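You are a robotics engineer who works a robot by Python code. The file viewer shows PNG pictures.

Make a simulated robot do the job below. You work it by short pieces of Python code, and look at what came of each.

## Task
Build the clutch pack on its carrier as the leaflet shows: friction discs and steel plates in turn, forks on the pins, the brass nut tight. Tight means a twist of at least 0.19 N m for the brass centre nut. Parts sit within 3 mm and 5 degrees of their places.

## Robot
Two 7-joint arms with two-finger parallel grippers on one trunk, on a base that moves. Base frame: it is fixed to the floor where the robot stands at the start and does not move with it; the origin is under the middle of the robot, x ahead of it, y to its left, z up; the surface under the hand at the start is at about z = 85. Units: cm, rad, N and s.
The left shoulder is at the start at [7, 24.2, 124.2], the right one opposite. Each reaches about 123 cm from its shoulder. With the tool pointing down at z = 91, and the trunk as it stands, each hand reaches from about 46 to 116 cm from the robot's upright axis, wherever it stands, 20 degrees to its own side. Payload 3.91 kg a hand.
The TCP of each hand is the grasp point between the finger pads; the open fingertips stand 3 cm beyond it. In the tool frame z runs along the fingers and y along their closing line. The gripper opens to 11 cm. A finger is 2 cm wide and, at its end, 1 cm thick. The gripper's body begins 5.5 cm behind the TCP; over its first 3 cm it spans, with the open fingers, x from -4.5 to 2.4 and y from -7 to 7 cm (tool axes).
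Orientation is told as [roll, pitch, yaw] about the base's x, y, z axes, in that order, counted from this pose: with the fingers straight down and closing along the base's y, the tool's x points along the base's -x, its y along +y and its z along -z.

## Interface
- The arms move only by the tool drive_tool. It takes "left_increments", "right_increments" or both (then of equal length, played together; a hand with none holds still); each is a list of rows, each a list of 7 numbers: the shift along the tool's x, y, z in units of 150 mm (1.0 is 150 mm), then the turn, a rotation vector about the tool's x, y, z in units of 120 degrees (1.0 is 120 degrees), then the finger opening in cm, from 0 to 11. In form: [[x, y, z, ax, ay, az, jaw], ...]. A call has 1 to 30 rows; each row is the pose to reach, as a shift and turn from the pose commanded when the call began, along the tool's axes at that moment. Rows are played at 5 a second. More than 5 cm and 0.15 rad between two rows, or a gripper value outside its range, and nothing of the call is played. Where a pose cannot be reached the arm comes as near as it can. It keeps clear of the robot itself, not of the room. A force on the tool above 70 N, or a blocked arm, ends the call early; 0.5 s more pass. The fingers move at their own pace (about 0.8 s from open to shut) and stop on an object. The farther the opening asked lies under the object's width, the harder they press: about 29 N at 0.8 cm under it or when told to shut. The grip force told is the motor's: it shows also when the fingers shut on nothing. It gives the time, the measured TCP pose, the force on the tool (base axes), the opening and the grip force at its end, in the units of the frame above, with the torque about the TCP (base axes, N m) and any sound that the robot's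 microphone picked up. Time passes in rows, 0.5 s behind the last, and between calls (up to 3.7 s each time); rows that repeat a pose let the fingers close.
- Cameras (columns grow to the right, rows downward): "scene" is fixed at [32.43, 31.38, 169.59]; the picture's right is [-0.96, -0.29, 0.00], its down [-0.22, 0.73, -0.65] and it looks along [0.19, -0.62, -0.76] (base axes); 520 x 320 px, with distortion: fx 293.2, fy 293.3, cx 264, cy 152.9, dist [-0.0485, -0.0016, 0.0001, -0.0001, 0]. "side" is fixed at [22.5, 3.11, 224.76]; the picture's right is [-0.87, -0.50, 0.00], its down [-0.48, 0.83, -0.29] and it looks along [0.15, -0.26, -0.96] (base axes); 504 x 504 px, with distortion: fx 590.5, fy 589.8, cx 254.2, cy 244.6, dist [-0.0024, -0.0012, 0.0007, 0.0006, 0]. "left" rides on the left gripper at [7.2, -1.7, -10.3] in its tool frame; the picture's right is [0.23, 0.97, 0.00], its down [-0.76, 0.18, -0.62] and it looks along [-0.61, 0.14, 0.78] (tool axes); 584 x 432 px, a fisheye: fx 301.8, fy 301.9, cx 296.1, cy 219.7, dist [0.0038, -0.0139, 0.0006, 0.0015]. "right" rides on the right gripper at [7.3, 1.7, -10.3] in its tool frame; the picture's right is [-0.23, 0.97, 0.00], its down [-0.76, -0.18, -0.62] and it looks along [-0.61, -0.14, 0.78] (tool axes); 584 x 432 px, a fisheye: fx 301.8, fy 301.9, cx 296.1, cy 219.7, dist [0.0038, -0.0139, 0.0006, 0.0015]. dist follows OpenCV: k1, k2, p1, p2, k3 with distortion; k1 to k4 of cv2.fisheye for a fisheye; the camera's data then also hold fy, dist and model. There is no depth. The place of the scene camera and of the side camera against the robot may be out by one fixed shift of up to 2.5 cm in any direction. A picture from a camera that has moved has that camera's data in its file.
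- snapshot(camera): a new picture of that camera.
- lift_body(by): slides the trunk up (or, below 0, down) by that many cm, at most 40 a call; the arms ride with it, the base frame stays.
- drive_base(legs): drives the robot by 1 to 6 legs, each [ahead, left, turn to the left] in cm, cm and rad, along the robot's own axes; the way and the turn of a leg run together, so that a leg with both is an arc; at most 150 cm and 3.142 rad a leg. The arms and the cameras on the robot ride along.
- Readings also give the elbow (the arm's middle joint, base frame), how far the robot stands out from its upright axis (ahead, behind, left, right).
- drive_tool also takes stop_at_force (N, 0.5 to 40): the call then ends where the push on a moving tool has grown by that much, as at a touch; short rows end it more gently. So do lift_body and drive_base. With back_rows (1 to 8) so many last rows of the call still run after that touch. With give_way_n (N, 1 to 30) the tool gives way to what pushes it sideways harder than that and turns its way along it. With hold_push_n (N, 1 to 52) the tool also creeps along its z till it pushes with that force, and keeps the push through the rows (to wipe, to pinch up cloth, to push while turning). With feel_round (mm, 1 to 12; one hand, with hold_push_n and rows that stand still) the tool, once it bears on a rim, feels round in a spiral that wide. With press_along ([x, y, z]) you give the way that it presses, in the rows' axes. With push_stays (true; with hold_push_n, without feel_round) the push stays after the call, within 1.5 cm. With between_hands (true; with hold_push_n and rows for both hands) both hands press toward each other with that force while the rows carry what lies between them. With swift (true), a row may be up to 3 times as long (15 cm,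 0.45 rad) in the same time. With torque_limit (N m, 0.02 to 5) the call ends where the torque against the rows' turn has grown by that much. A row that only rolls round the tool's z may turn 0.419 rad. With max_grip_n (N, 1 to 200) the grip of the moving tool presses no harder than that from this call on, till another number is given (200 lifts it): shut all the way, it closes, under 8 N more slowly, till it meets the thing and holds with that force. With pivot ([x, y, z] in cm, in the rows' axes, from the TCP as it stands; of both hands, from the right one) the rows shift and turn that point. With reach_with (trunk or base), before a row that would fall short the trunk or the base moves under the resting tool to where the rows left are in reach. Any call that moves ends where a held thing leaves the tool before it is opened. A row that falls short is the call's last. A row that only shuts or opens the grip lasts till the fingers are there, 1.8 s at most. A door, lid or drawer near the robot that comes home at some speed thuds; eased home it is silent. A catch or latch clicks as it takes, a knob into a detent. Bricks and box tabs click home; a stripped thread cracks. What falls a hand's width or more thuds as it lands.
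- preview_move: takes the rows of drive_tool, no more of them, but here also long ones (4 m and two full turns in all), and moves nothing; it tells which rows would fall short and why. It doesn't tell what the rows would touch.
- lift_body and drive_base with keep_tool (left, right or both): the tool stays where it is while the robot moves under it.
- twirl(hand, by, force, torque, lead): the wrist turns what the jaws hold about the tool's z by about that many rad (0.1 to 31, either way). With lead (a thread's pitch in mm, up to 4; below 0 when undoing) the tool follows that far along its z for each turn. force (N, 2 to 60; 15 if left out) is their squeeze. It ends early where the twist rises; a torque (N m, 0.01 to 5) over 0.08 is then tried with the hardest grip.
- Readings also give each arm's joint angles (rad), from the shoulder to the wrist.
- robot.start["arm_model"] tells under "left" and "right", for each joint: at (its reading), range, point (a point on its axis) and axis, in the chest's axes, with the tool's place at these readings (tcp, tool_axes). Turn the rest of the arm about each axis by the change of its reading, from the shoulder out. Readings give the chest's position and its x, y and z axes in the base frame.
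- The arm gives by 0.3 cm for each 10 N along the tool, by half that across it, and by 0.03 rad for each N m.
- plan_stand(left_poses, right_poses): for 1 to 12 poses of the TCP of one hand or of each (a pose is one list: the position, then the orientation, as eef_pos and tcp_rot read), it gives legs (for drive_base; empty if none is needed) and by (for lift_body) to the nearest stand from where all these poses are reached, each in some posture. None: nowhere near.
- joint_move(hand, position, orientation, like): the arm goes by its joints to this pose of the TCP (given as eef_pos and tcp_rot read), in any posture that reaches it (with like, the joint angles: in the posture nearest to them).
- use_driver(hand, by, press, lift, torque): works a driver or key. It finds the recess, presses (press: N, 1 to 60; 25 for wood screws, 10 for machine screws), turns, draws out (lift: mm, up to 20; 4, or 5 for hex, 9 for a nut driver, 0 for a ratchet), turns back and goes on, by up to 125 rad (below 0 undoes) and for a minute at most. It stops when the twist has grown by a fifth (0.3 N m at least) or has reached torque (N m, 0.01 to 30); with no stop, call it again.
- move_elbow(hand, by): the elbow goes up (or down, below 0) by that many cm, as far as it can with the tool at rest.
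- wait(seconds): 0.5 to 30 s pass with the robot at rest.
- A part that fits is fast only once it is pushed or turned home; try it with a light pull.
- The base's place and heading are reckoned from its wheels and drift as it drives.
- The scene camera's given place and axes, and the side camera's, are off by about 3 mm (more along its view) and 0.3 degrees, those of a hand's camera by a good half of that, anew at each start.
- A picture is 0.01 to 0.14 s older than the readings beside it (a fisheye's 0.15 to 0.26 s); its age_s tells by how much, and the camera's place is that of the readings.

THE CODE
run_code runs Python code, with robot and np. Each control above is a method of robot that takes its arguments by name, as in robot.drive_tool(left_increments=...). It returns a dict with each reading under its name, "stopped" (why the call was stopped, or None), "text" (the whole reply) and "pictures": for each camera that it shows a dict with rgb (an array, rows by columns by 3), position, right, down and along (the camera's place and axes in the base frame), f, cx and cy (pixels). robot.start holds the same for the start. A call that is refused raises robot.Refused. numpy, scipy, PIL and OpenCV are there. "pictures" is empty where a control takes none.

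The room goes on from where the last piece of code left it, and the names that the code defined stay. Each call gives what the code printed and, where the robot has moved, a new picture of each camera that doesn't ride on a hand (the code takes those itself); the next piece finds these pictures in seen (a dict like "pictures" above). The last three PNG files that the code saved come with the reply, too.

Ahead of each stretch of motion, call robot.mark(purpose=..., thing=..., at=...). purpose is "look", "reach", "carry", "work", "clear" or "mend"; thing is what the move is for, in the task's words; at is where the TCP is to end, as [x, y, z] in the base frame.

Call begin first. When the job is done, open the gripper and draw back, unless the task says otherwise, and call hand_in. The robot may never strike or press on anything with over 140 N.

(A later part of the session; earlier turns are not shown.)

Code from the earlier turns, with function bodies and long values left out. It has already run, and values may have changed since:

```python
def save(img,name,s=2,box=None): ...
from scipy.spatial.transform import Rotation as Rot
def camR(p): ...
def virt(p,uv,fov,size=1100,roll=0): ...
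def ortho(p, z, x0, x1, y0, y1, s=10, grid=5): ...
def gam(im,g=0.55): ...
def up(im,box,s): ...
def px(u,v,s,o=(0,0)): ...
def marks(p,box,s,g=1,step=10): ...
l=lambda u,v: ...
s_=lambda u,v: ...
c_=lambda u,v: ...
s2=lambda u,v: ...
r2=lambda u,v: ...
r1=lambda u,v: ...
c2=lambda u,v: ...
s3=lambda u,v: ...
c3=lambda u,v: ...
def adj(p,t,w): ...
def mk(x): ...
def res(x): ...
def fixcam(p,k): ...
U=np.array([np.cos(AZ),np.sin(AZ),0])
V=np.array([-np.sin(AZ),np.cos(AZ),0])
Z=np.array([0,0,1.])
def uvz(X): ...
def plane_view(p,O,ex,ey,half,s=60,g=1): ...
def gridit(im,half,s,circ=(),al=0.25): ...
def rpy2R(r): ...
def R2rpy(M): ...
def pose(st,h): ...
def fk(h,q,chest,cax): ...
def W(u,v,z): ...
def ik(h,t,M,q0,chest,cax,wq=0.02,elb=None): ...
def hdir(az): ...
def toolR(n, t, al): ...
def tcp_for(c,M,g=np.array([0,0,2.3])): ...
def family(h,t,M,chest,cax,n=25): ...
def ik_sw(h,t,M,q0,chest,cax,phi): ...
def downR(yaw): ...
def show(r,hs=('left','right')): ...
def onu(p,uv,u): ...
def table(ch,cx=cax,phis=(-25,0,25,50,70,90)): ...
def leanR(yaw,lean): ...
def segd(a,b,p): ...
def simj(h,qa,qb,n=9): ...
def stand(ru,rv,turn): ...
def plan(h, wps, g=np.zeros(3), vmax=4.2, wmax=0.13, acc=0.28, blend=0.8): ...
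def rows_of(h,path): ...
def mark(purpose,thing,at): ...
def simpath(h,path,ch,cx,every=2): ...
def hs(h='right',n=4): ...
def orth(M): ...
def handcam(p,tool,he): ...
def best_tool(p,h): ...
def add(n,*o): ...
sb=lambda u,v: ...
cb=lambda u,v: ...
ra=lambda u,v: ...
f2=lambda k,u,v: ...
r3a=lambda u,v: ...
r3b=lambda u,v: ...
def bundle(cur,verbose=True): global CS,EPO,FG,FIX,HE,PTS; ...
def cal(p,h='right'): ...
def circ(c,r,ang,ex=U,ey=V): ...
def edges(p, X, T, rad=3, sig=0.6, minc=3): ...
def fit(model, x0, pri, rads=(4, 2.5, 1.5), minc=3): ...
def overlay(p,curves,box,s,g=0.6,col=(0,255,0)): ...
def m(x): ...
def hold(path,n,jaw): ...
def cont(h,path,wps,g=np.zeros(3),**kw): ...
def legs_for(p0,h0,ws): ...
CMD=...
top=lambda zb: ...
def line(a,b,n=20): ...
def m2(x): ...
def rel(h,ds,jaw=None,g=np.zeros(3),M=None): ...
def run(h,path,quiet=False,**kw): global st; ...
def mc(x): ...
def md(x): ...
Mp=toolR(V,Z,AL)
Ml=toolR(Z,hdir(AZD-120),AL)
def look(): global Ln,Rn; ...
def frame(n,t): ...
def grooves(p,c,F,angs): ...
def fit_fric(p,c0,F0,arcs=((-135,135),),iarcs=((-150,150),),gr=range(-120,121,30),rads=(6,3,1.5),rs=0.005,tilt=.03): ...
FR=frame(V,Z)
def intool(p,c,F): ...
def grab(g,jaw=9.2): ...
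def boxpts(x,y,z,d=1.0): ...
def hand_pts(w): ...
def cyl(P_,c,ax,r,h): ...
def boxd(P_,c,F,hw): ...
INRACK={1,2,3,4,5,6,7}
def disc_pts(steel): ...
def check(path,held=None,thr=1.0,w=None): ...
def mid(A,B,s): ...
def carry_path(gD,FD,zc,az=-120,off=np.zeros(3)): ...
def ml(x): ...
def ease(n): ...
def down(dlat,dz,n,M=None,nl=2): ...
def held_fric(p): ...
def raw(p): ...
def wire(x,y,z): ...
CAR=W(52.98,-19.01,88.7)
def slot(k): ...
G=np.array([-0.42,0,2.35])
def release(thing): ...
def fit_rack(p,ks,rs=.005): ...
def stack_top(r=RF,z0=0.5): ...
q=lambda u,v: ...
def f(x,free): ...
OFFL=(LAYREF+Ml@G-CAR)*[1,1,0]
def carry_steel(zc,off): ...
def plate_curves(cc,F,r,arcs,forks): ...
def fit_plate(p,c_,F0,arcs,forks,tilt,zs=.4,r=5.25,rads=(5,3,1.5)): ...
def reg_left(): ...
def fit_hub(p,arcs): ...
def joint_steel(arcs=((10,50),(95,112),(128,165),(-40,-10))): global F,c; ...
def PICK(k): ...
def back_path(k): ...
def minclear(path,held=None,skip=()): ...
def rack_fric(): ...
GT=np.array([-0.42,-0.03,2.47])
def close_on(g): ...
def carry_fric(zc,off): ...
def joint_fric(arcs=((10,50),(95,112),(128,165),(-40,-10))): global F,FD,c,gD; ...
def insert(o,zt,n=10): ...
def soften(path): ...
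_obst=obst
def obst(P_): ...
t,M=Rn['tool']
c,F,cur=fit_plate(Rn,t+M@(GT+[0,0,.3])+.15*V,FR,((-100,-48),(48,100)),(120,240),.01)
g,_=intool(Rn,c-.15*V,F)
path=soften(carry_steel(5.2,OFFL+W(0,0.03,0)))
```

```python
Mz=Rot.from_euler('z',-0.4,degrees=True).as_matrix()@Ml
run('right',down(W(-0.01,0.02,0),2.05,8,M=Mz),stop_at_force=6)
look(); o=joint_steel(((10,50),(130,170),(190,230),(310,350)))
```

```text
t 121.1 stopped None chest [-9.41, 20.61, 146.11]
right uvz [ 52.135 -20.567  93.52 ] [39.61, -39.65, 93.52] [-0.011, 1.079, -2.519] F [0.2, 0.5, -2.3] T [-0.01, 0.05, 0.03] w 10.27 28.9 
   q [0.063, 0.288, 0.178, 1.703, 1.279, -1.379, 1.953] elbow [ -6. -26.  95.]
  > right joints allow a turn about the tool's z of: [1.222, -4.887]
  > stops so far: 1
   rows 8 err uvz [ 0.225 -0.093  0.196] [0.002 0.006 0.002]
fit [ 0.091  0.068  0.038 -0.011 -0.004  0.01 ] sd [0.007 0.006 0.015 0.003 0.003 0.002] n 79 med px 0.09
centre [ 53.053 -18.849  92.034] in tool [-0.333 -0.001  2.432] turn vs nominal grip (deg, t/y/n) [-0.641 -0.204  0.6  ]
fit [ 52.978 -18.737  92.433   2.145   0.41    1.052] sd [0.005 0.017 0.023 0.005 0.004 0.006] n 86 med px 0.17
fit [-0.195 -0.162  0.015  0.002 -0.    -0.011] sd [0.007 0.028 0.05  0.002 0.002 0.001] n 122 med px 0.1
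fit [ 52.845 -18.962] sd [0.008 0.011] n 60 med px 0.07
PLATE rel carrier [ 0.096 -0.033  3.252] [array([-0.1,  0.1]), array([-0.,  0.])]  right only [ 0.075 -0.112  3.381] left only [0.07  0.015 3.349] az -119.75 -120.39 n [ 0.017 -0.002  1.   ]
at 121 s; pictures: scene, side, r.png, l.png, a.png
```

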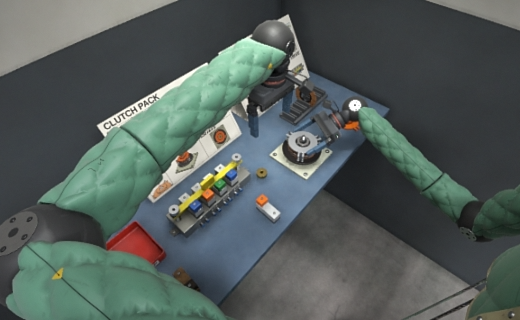

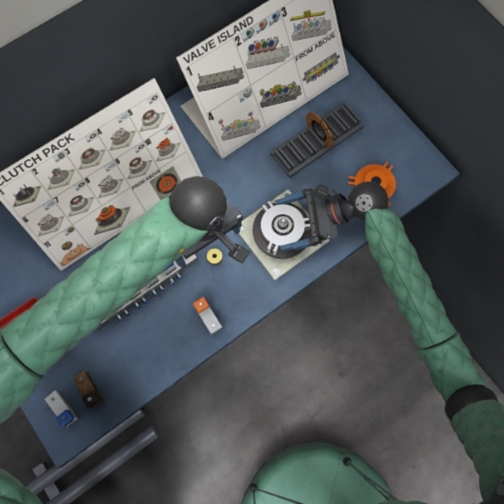

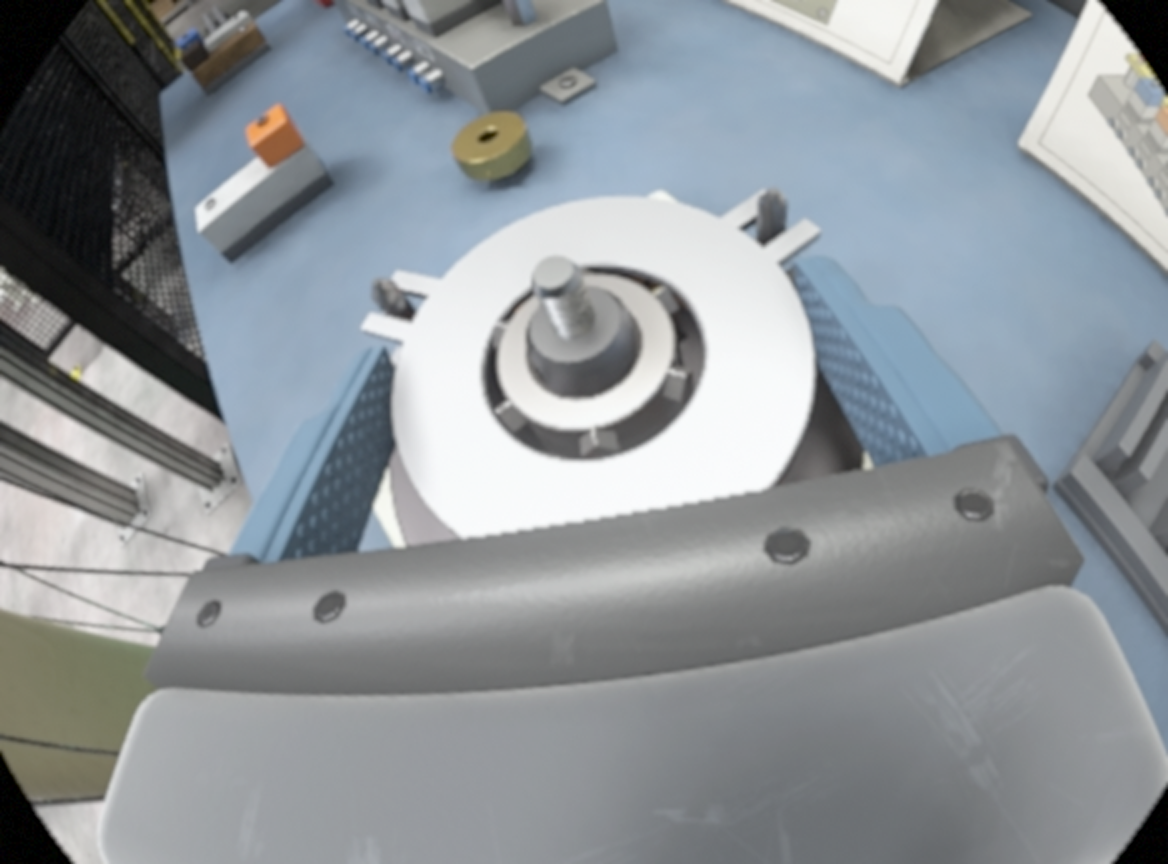

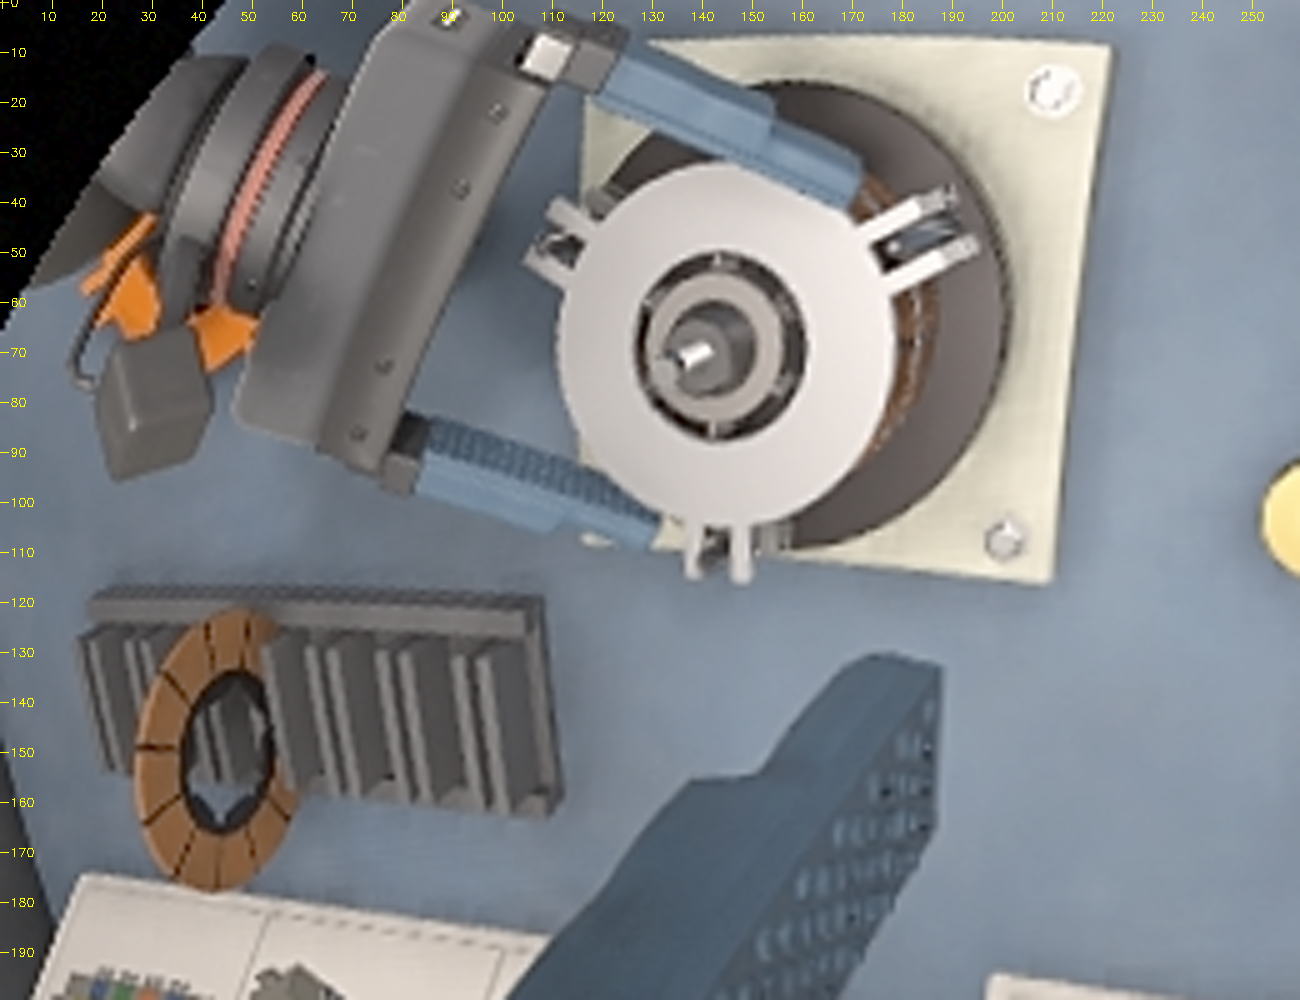

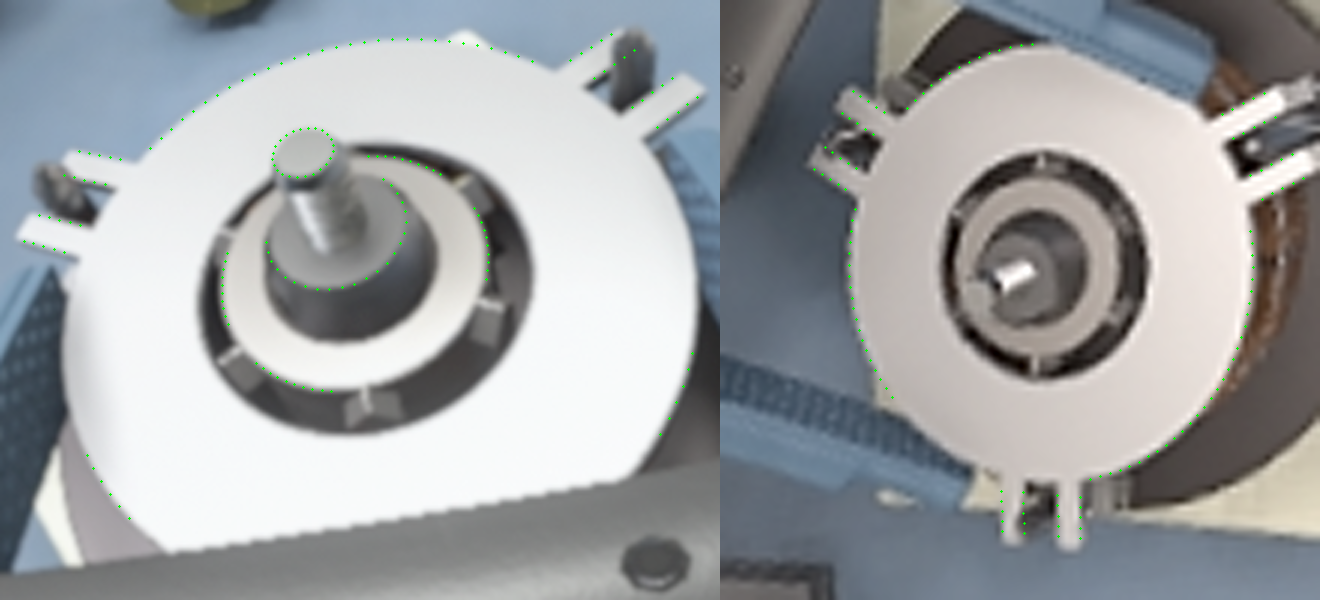

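```python
STACK=2.52
_P=PICK
def PICK(k): return _P(k)+0.12*Mp[:,0]-0.04*U
path=soften(back_path(4)); assert minclear(path,skip=('fing-stack',))>0.3
release('third steel plate')
mark('reach','fourth friction disc',path[-1][0])
run('right',path); look(); stack_top(5.24,2.52); R21=Rn
g,_=rack_fric()
```

```text
23 {'fing-pins': (1.42, 0), 'fing-d4': (0.34, 20)}
opened to 10.97 None
t 126.5 stopped None chest [-9.13, 20.32, 146.07]
right uvz [ 67.846 -40.724  92.78 ] [45.98, -64.4, 92.78] [-0.001, -0.485, -1.983] F [0.2, 0.1, 0.1] T [-0.04, 0.03, 0.0] w 10.97 0.0 
   q [0.686, 0.634, -0.66, 1.232, 0.37, -1.674, 1.785] elbow [ 18. -40. 113.]
  > right joints allow a turn about the tool's z of: [1.92, -5.061]
  > stops so far: 1
   rows 23 err uvz [ 0.062 -0.174 -0.041] [ 0.004 -0.001 -0.003]
fit [ 52.881 -19.095  88.7     7.17 ] sd [0.013 0.017 0.002 0.009] n 45 med px 0.09
fit [ 52.942 -19.073  91.193   5.234] sd [0.019 0.035 0.07  0.016] n 37 med px 0.09
top of stack above flange 2.4930618831287745 [0.061 0.022]
fit [-0.24  -0.003 -0.165 -0.003 -0.     5.22   3.111] sd [0.009 0.003 0.014 0.002 0.003 0.005 0.004] n 109 med px 0.1
grooves [ 0.1 -0.2  0.1 -0.  -0.   0.1]
centre [ 67.84  -42.389  90.705] in tool [-0.454 -0.002  2.64 ] turn vs nominal grip (deg, t/y/n) [-0.048 -0.231 -0.017]
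at 127 s; pictures: scene, side, r.png, l.png
```

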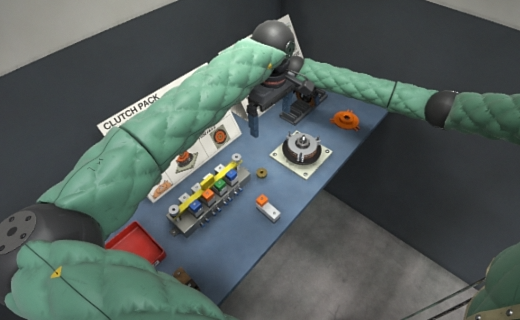

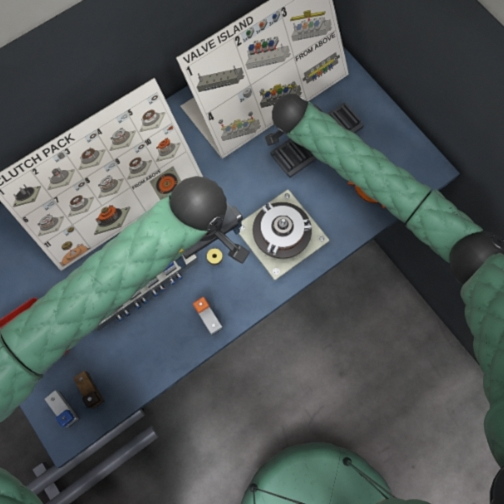

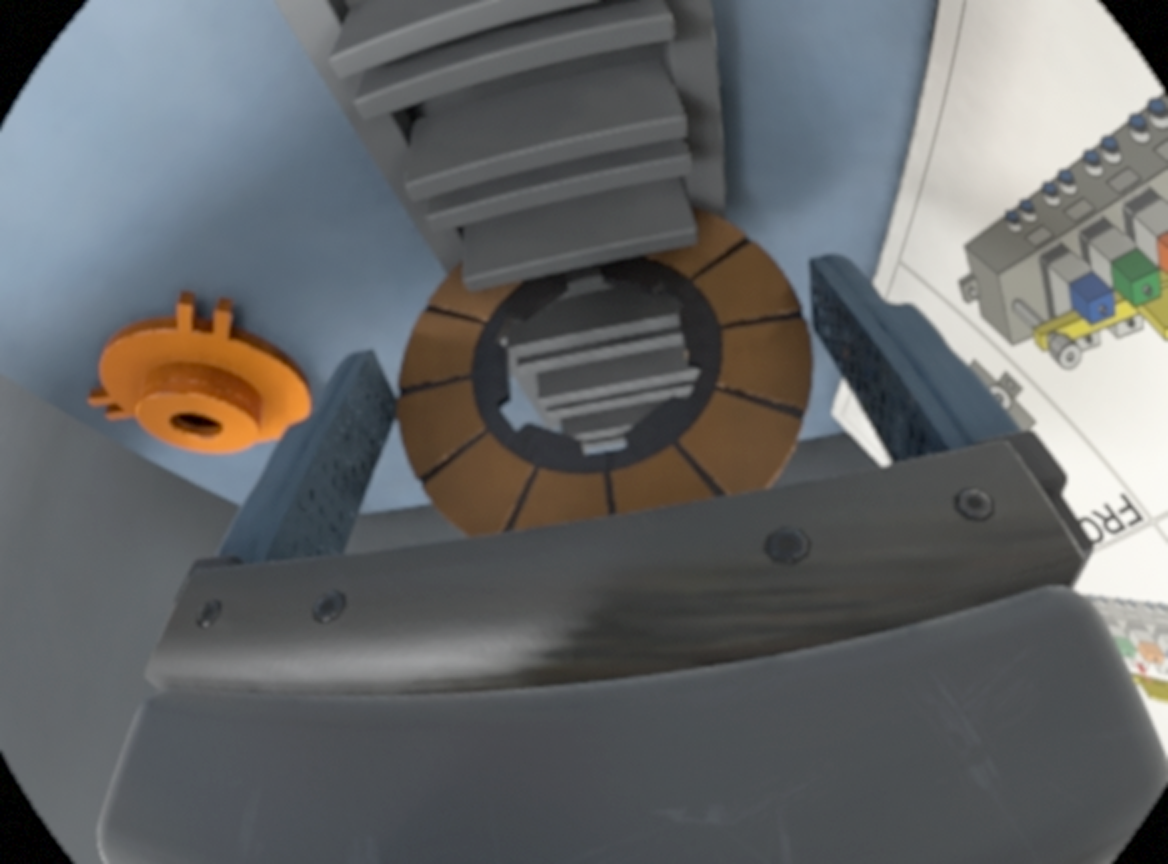

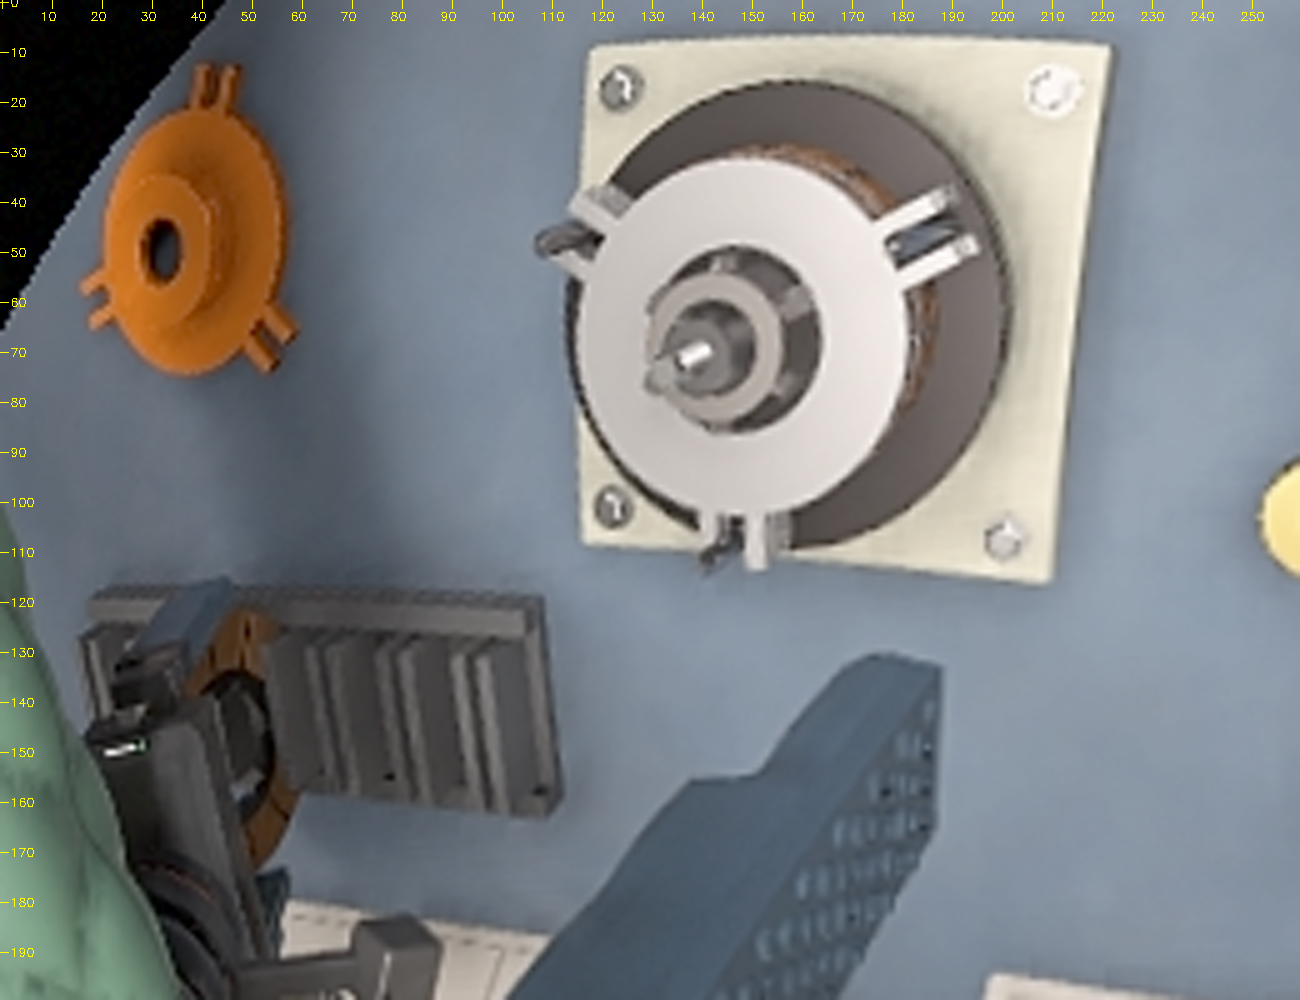

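```python
close_on(GT); INRACK.discard(4)
path=soften(carry_fric(4.55,OFFL+W(-0.02,-0.02,0))); assert minclear(path,disc_pts(False),('held-rack','held-table'))>0.4
mark('carry','fourth friction disc',tcp_for(CAR+3.4*Z,Ml,G))
run('right',path); look(); o=joint_fric()
```

```text
grip 10.21 29.1 [-0.2, -0.6, 0.3] None
24 {'held-shaft': (0.92, 23), 'held-pins': (0.48, 22), 'held-hub': (0.63, 23), 'fing-stack': (1.21, 23)}
t 132.2 stopped None chest [-9.39, 20.54, 146.08]
right uvz [ 52.024 -20.637  94.78 ] [39.48, -39.67, 94.78] [-0.009, 1.081, -2.512] F [-0.6, 0.7, -1.7] T [-0.01, 0.01, -0.01] w 10.21 28.5 
   q [0.066, 0.305, 0.169, 1.721, 1.295, -1.381, 1.976] elbow [ -5. -26.  95.]
  > right joints allow a turn about the tool's z of: [1.222, -4.887]
  > stops so far: 1
   rows 24 err uvz [ 0.112 -0.086  0.056] [0.003 0.003 0.   ]
fit [-0.008 -0.005  0.027 -0.003 -0.001  5.22   3.114] sd [0.009 0.003 0.015 0.001 0.002 0.005 0.004] n 153 med px 0.1
grooves [-0.  -0.1 -0.2 -0.5  0.4  0.3  0.2  0.1 -0. ]
centre [ 53.028 -18.874  93.322] in tool [-0.393 -0.035  2.465] turn vs nominal grip (deg, t/y/n) [-0.181 -0.085 -0.   ]
fit [ 52.962 -18.93   92.458   2.133   0.423   1.021] sd [0.006 0.02  0.027 0.006 0.004 0.006] n 80 med px 0.19
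fit [ 52.878 -19.081  92.48    2.087] sd [0.013 0.019 0.002 0.008] n 28 med px 0.08
fit [ 52.874 -18.937  93.525] sd [0.013 0.027 0.047] n 100 med px 0.06
DISC rel carrier [0.052 0.052 4.646] [array([-0.2,  0.2]), array([-0. ,  0.1])]  right only [0.065 0.056 4.644] left only [-0.004  0.144  4.825] az -120.00662996328869 n [ 0.007 -0.003  1.   ]
at 132 s; pictures: scene, side, r.png, l.png, a.png
```

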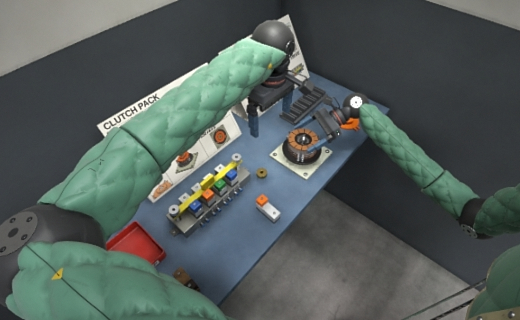

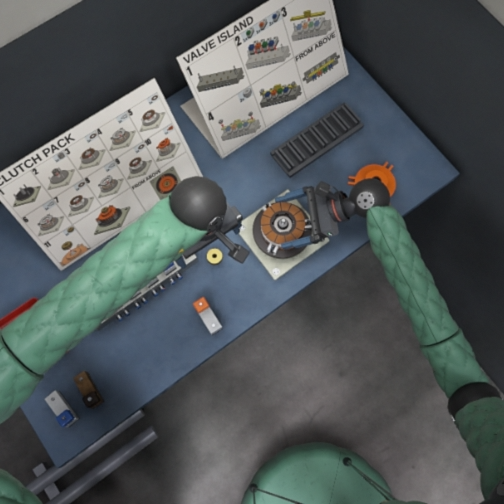

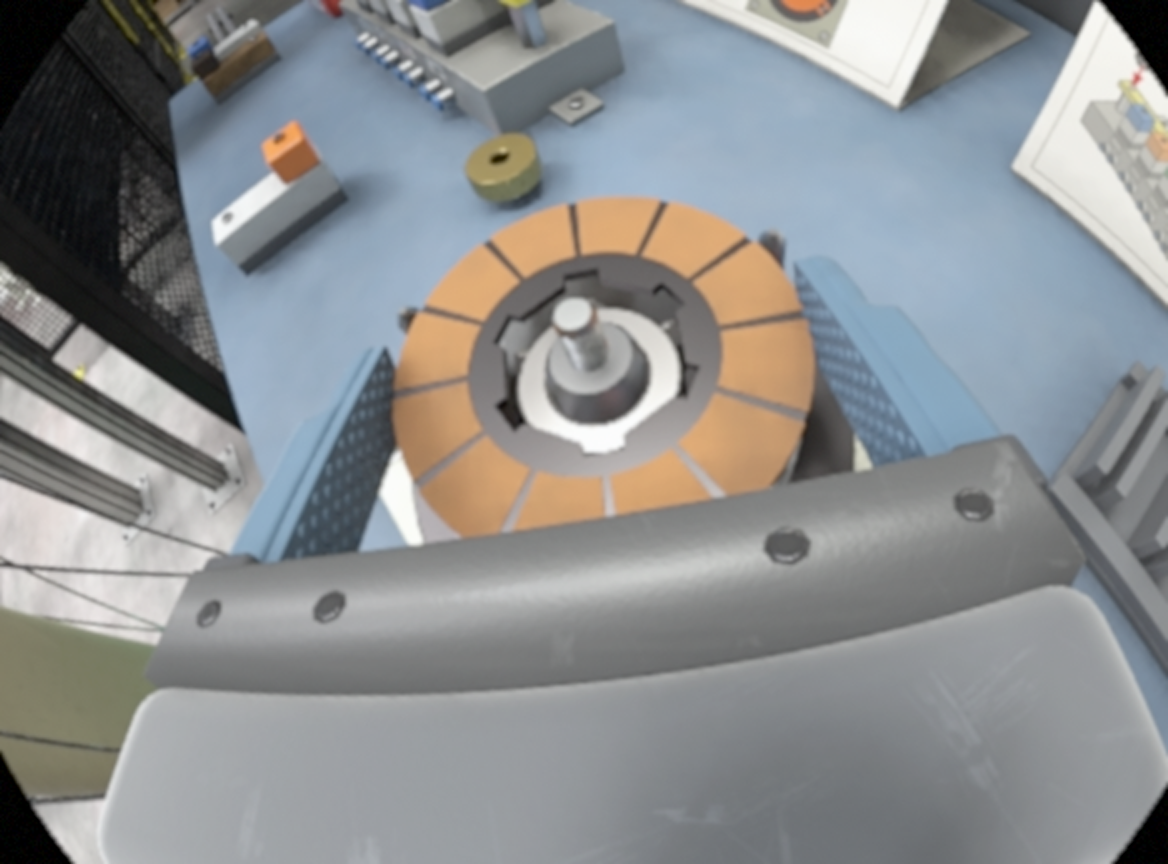

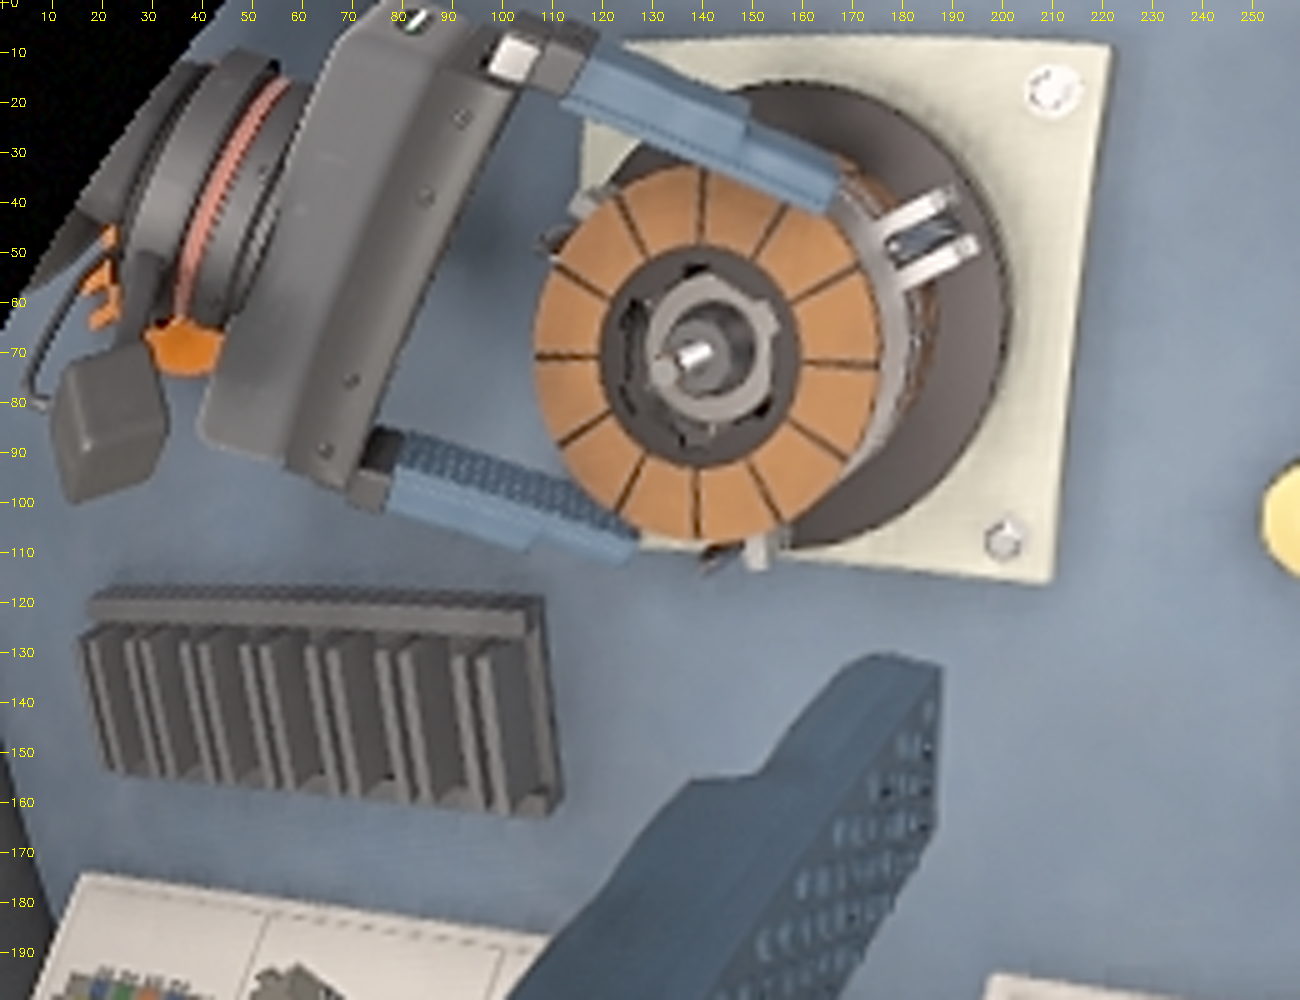

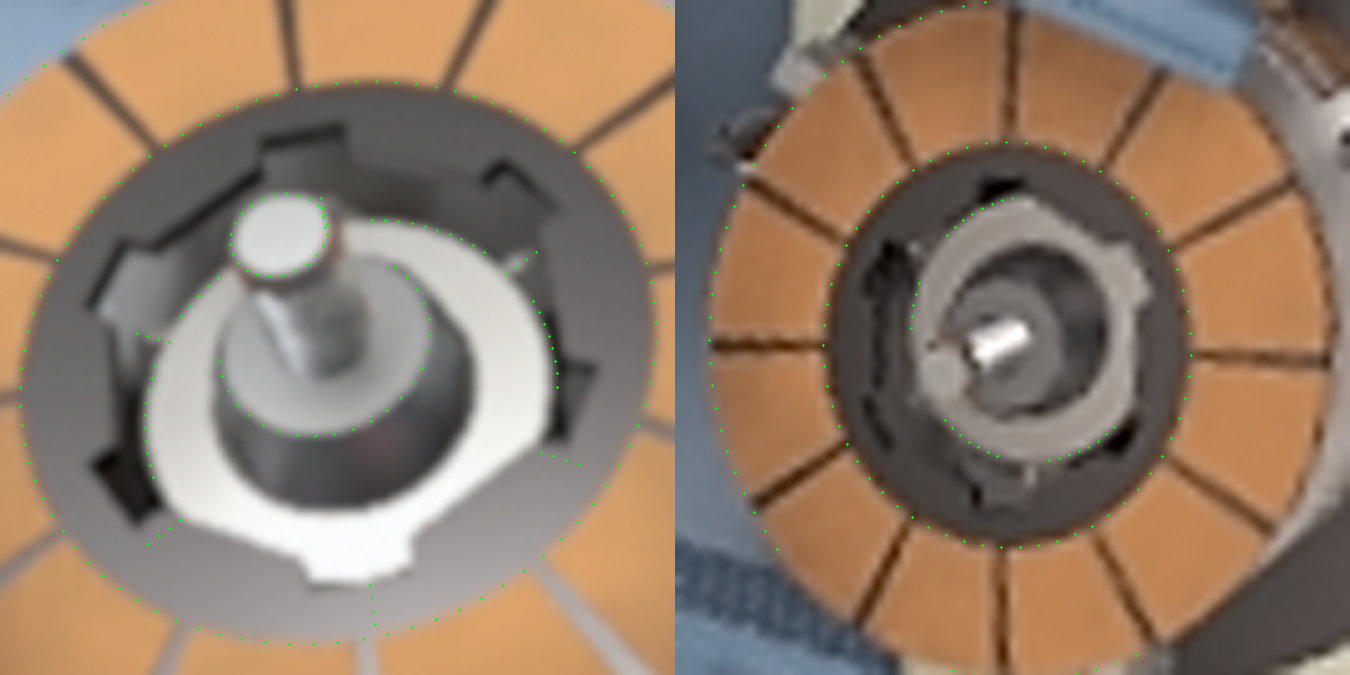

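```python
run('right',down(W(-0.08,-0.06,0),1.17,7,nl=1),stop_at_force=6); look()
o=joint_fric(((10,50),(130,170),(190,230),(310,350)))
```

```text
t 133.9 stopped stopped in row 6 (right hand): the force on the tool changed by as much as was asked; the commanded pose now lies on the row's line, as far along as the tool got chest [-9.36, 20.5, 146.07]
right uvz [ 52.115 -20.696  94.12 ] [39.54, -39.76, 94.12] [-0.011, 1.081, -2.514] F [-0.5, 0.8, -0.4] T [0.03, 0.02, -0.02] w 10.21 28.5 
   q [0.065, 0.305, 0.169, 1.712, 1.299, -1.377, 1.963] elbow [ -5. -26.  95.]
  > right joints allow a turn about the tool's z of: [1.222, -4.887]
  > stops so far: 1
  > stopped in row 6 (right hand): the force on the tool changed by as much as was asked; the commanded pose now lies on the row's line, as far along as the tool got
   rows 7 err uvz [ 0.283 -0.085  0.566] [0.004 0.004 0.   ]
fit [ 0.003 -0.002  0.054 -0.005  0.028  5.22   3.117] sd [0.01  0.003 0.015 0.001 0.002 0.005 0.004] n 153 med px 0.09
grooves [-0.  -0.1 -0.2 -0.8  0.5  0.4  0.3  0.2  0.1]
centre [ 52.991 -19.023  92.669] in tool [-0.374 -0.032  2.442] turn vs nominal grip (deg, t/y/n) [-0.265  1.599  0.1  ]
fit [ 53.046 -18.872  92.428   2.103   0.426   1.042] sd [0.005 0.018 0.024 0.006 0.004 0.005] n 87 med px 0.16
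fit [ 52.89  -19.14   92.48    2.089] sd [0.013 0.019 0.002 0.008] n 28 med px 0.08
fit [ 52.805 -19.055  92.945] sd [0.013 0.028 0.049] n 102 med px 0.08
DISC rel carrier [-0.022 -0.082  3.913] [array([ 0.2, -0.2]), array([ 0. , -0.1])]  right only [-0.055 -0.151  4.021] left only [-0.085  0.086  4.245] az -119.88247284189922 n [-0.005 -0.029  1.   ]
at 134 s; pictures: scene, side, r.png, l.png, a.png
```

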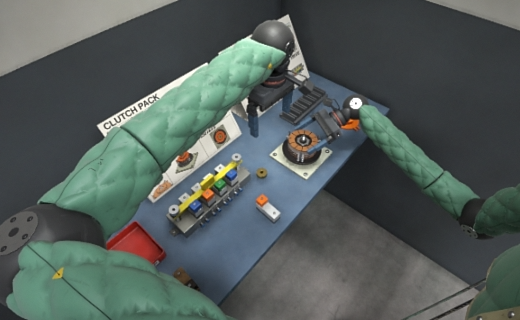

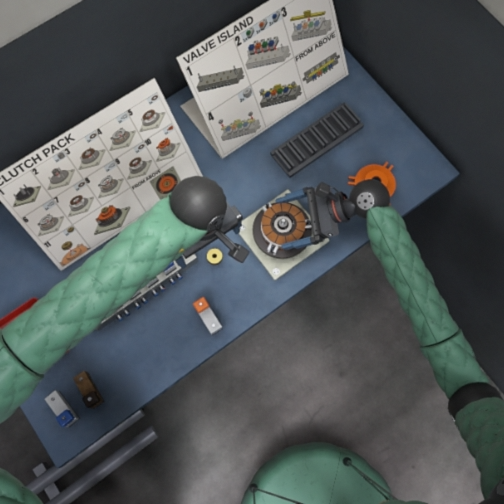

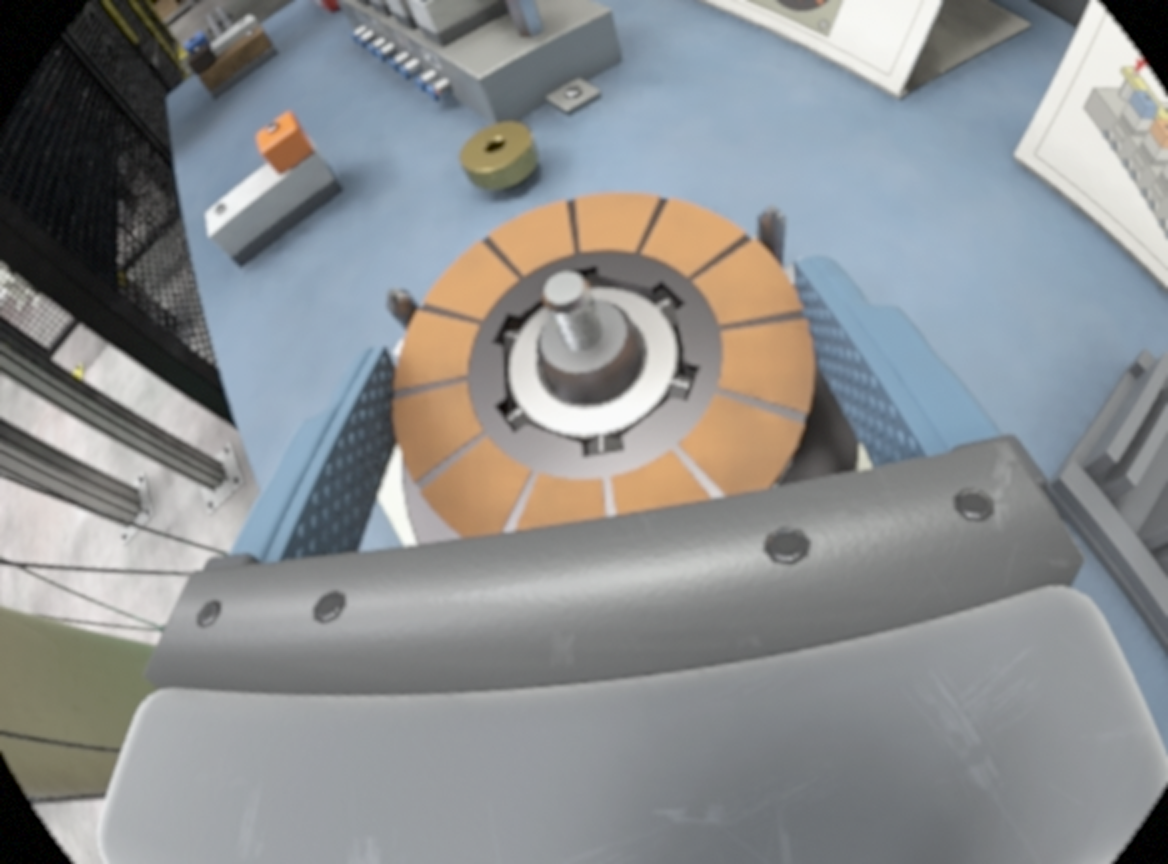

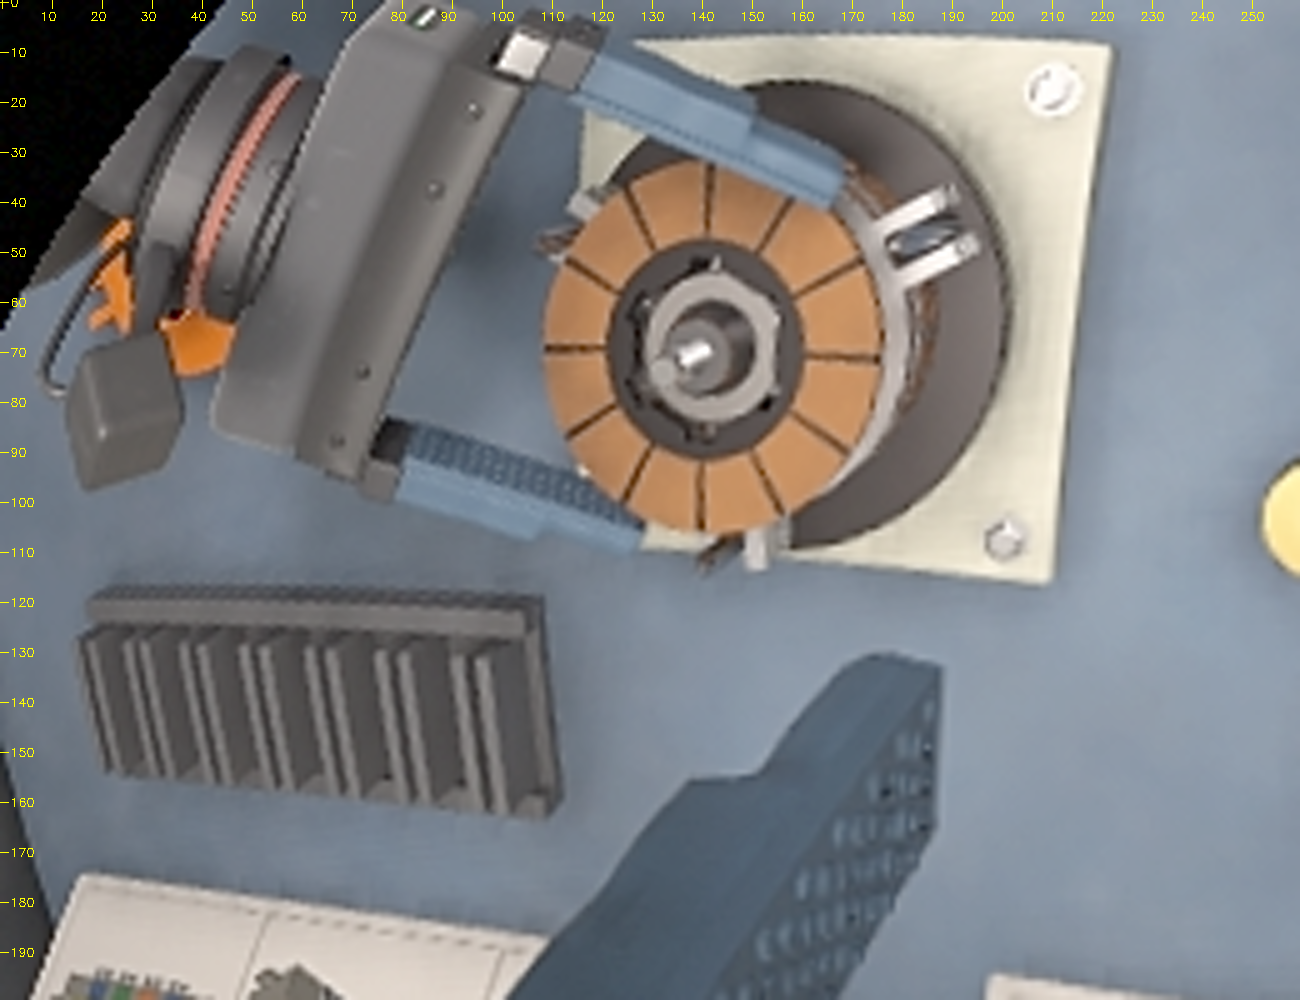

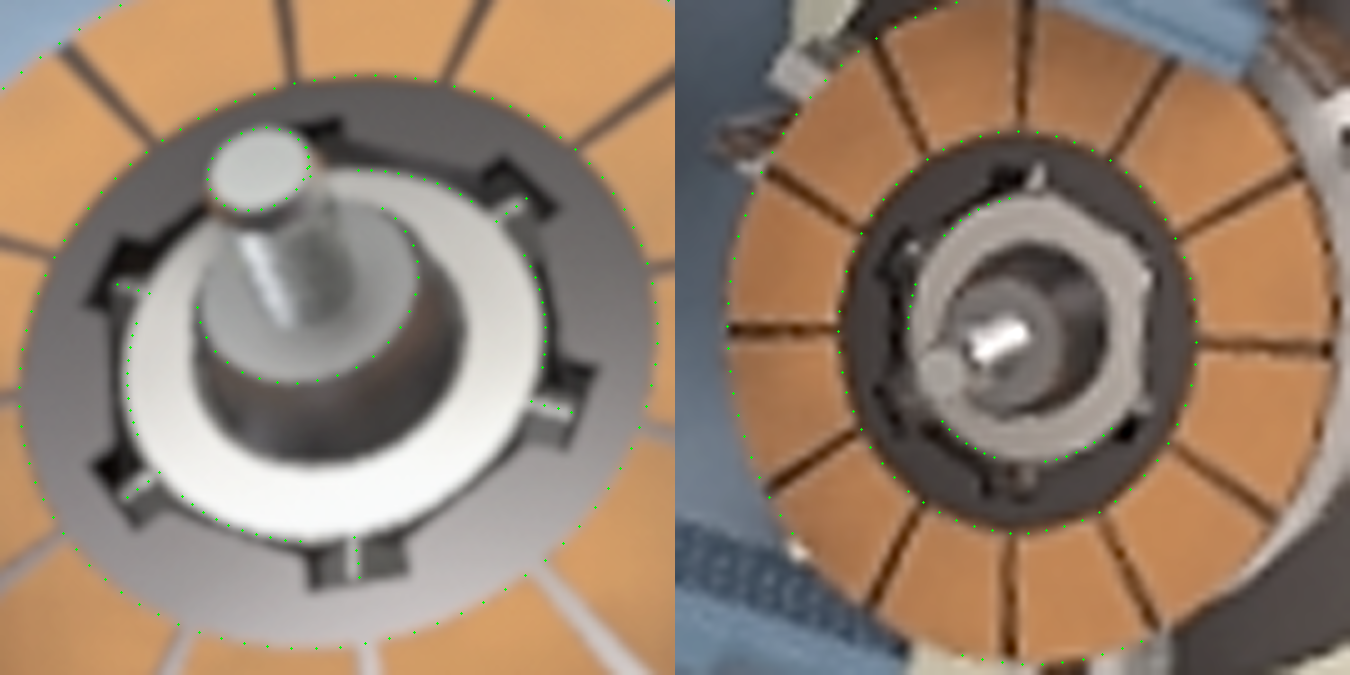

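```python
d=W(.025,.07,0)
pth=rel('right',[d+0.03*Z])+down(d,0.42,4,nl=1)
mark('carry','fourth friction disc',pth[-1][0])
r=run('right',pth,stop_at_force=6)
look()
print(joint_fric(((10,50),(130,170),(190,230),(310,350))))
```

```text
t 135.3 stopped None chest [-9.39, 20.55, 146.08]
right uvz [ 51.911 -20.73   93.94 ] [39.34, -39.71, 93.94] [-0.009, 1.081, -2.512] F [0.7, 0.3, -0.8] T [0.0, -0.04, 0.03] w 10.21 28.8 
   q [0.061, 0.304, 0.169, 1.707, 1.297, -1.374, 1.957] elbow [ -6. -26.  95.]
  > right joints allow a turn about the tool's z of: [1.222, -4.887]
  > stops so far: 1
   rows 5 err uvz [ 0.055 -0.189  0.24 ] [0.003 0.003 0.   ]
fit [-0.007 -0.006  0.038 -0.003  0.029  5.22   3.121] sd [0.009 0.003 0.015 0.002 0.002 0.005 0.004] n 150 med px 0.09
grooves [-0.1 -0.2 -0.3 -0.9  0.5  0.4  0.3  0.1 -0. ]
centre [ 52.912 -19.014  92.45 ] in tool [-0.383 -0.036  2.459] turn vs nominal grip (deg, t/y/n) [-0.186  1.642 -0.   ]
fit [ 52.984 -18.894  92.474   2.138   0.428   1.058] sd [0.006 0.017 0.023 0.005 0.004 0.006] n 86 med px 0.19
fit [ 52.89  -19.092  92.48    2.087] sd [0.012 0.018 0.002 0.008] n 28 med px 0.06
fit [ 52.8   -18.96   92.535] sd [0.013 0.028 0.051] n 101 med px 0.09
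DISC rel carrier [-0.033 -0.002  3.568] [array([ 0.1, -0.1]), array([ 0., -0.])]  right only [-0.072 -0.119  3.756] left only [-0.09   0.131  3.835] az -119.98848077521029 n [-0.009 -0.029  1.   ]
[-0.033 -0.002  3.568]
at 135 s; pictures: scene, side, r.png, l.png, a.png
```

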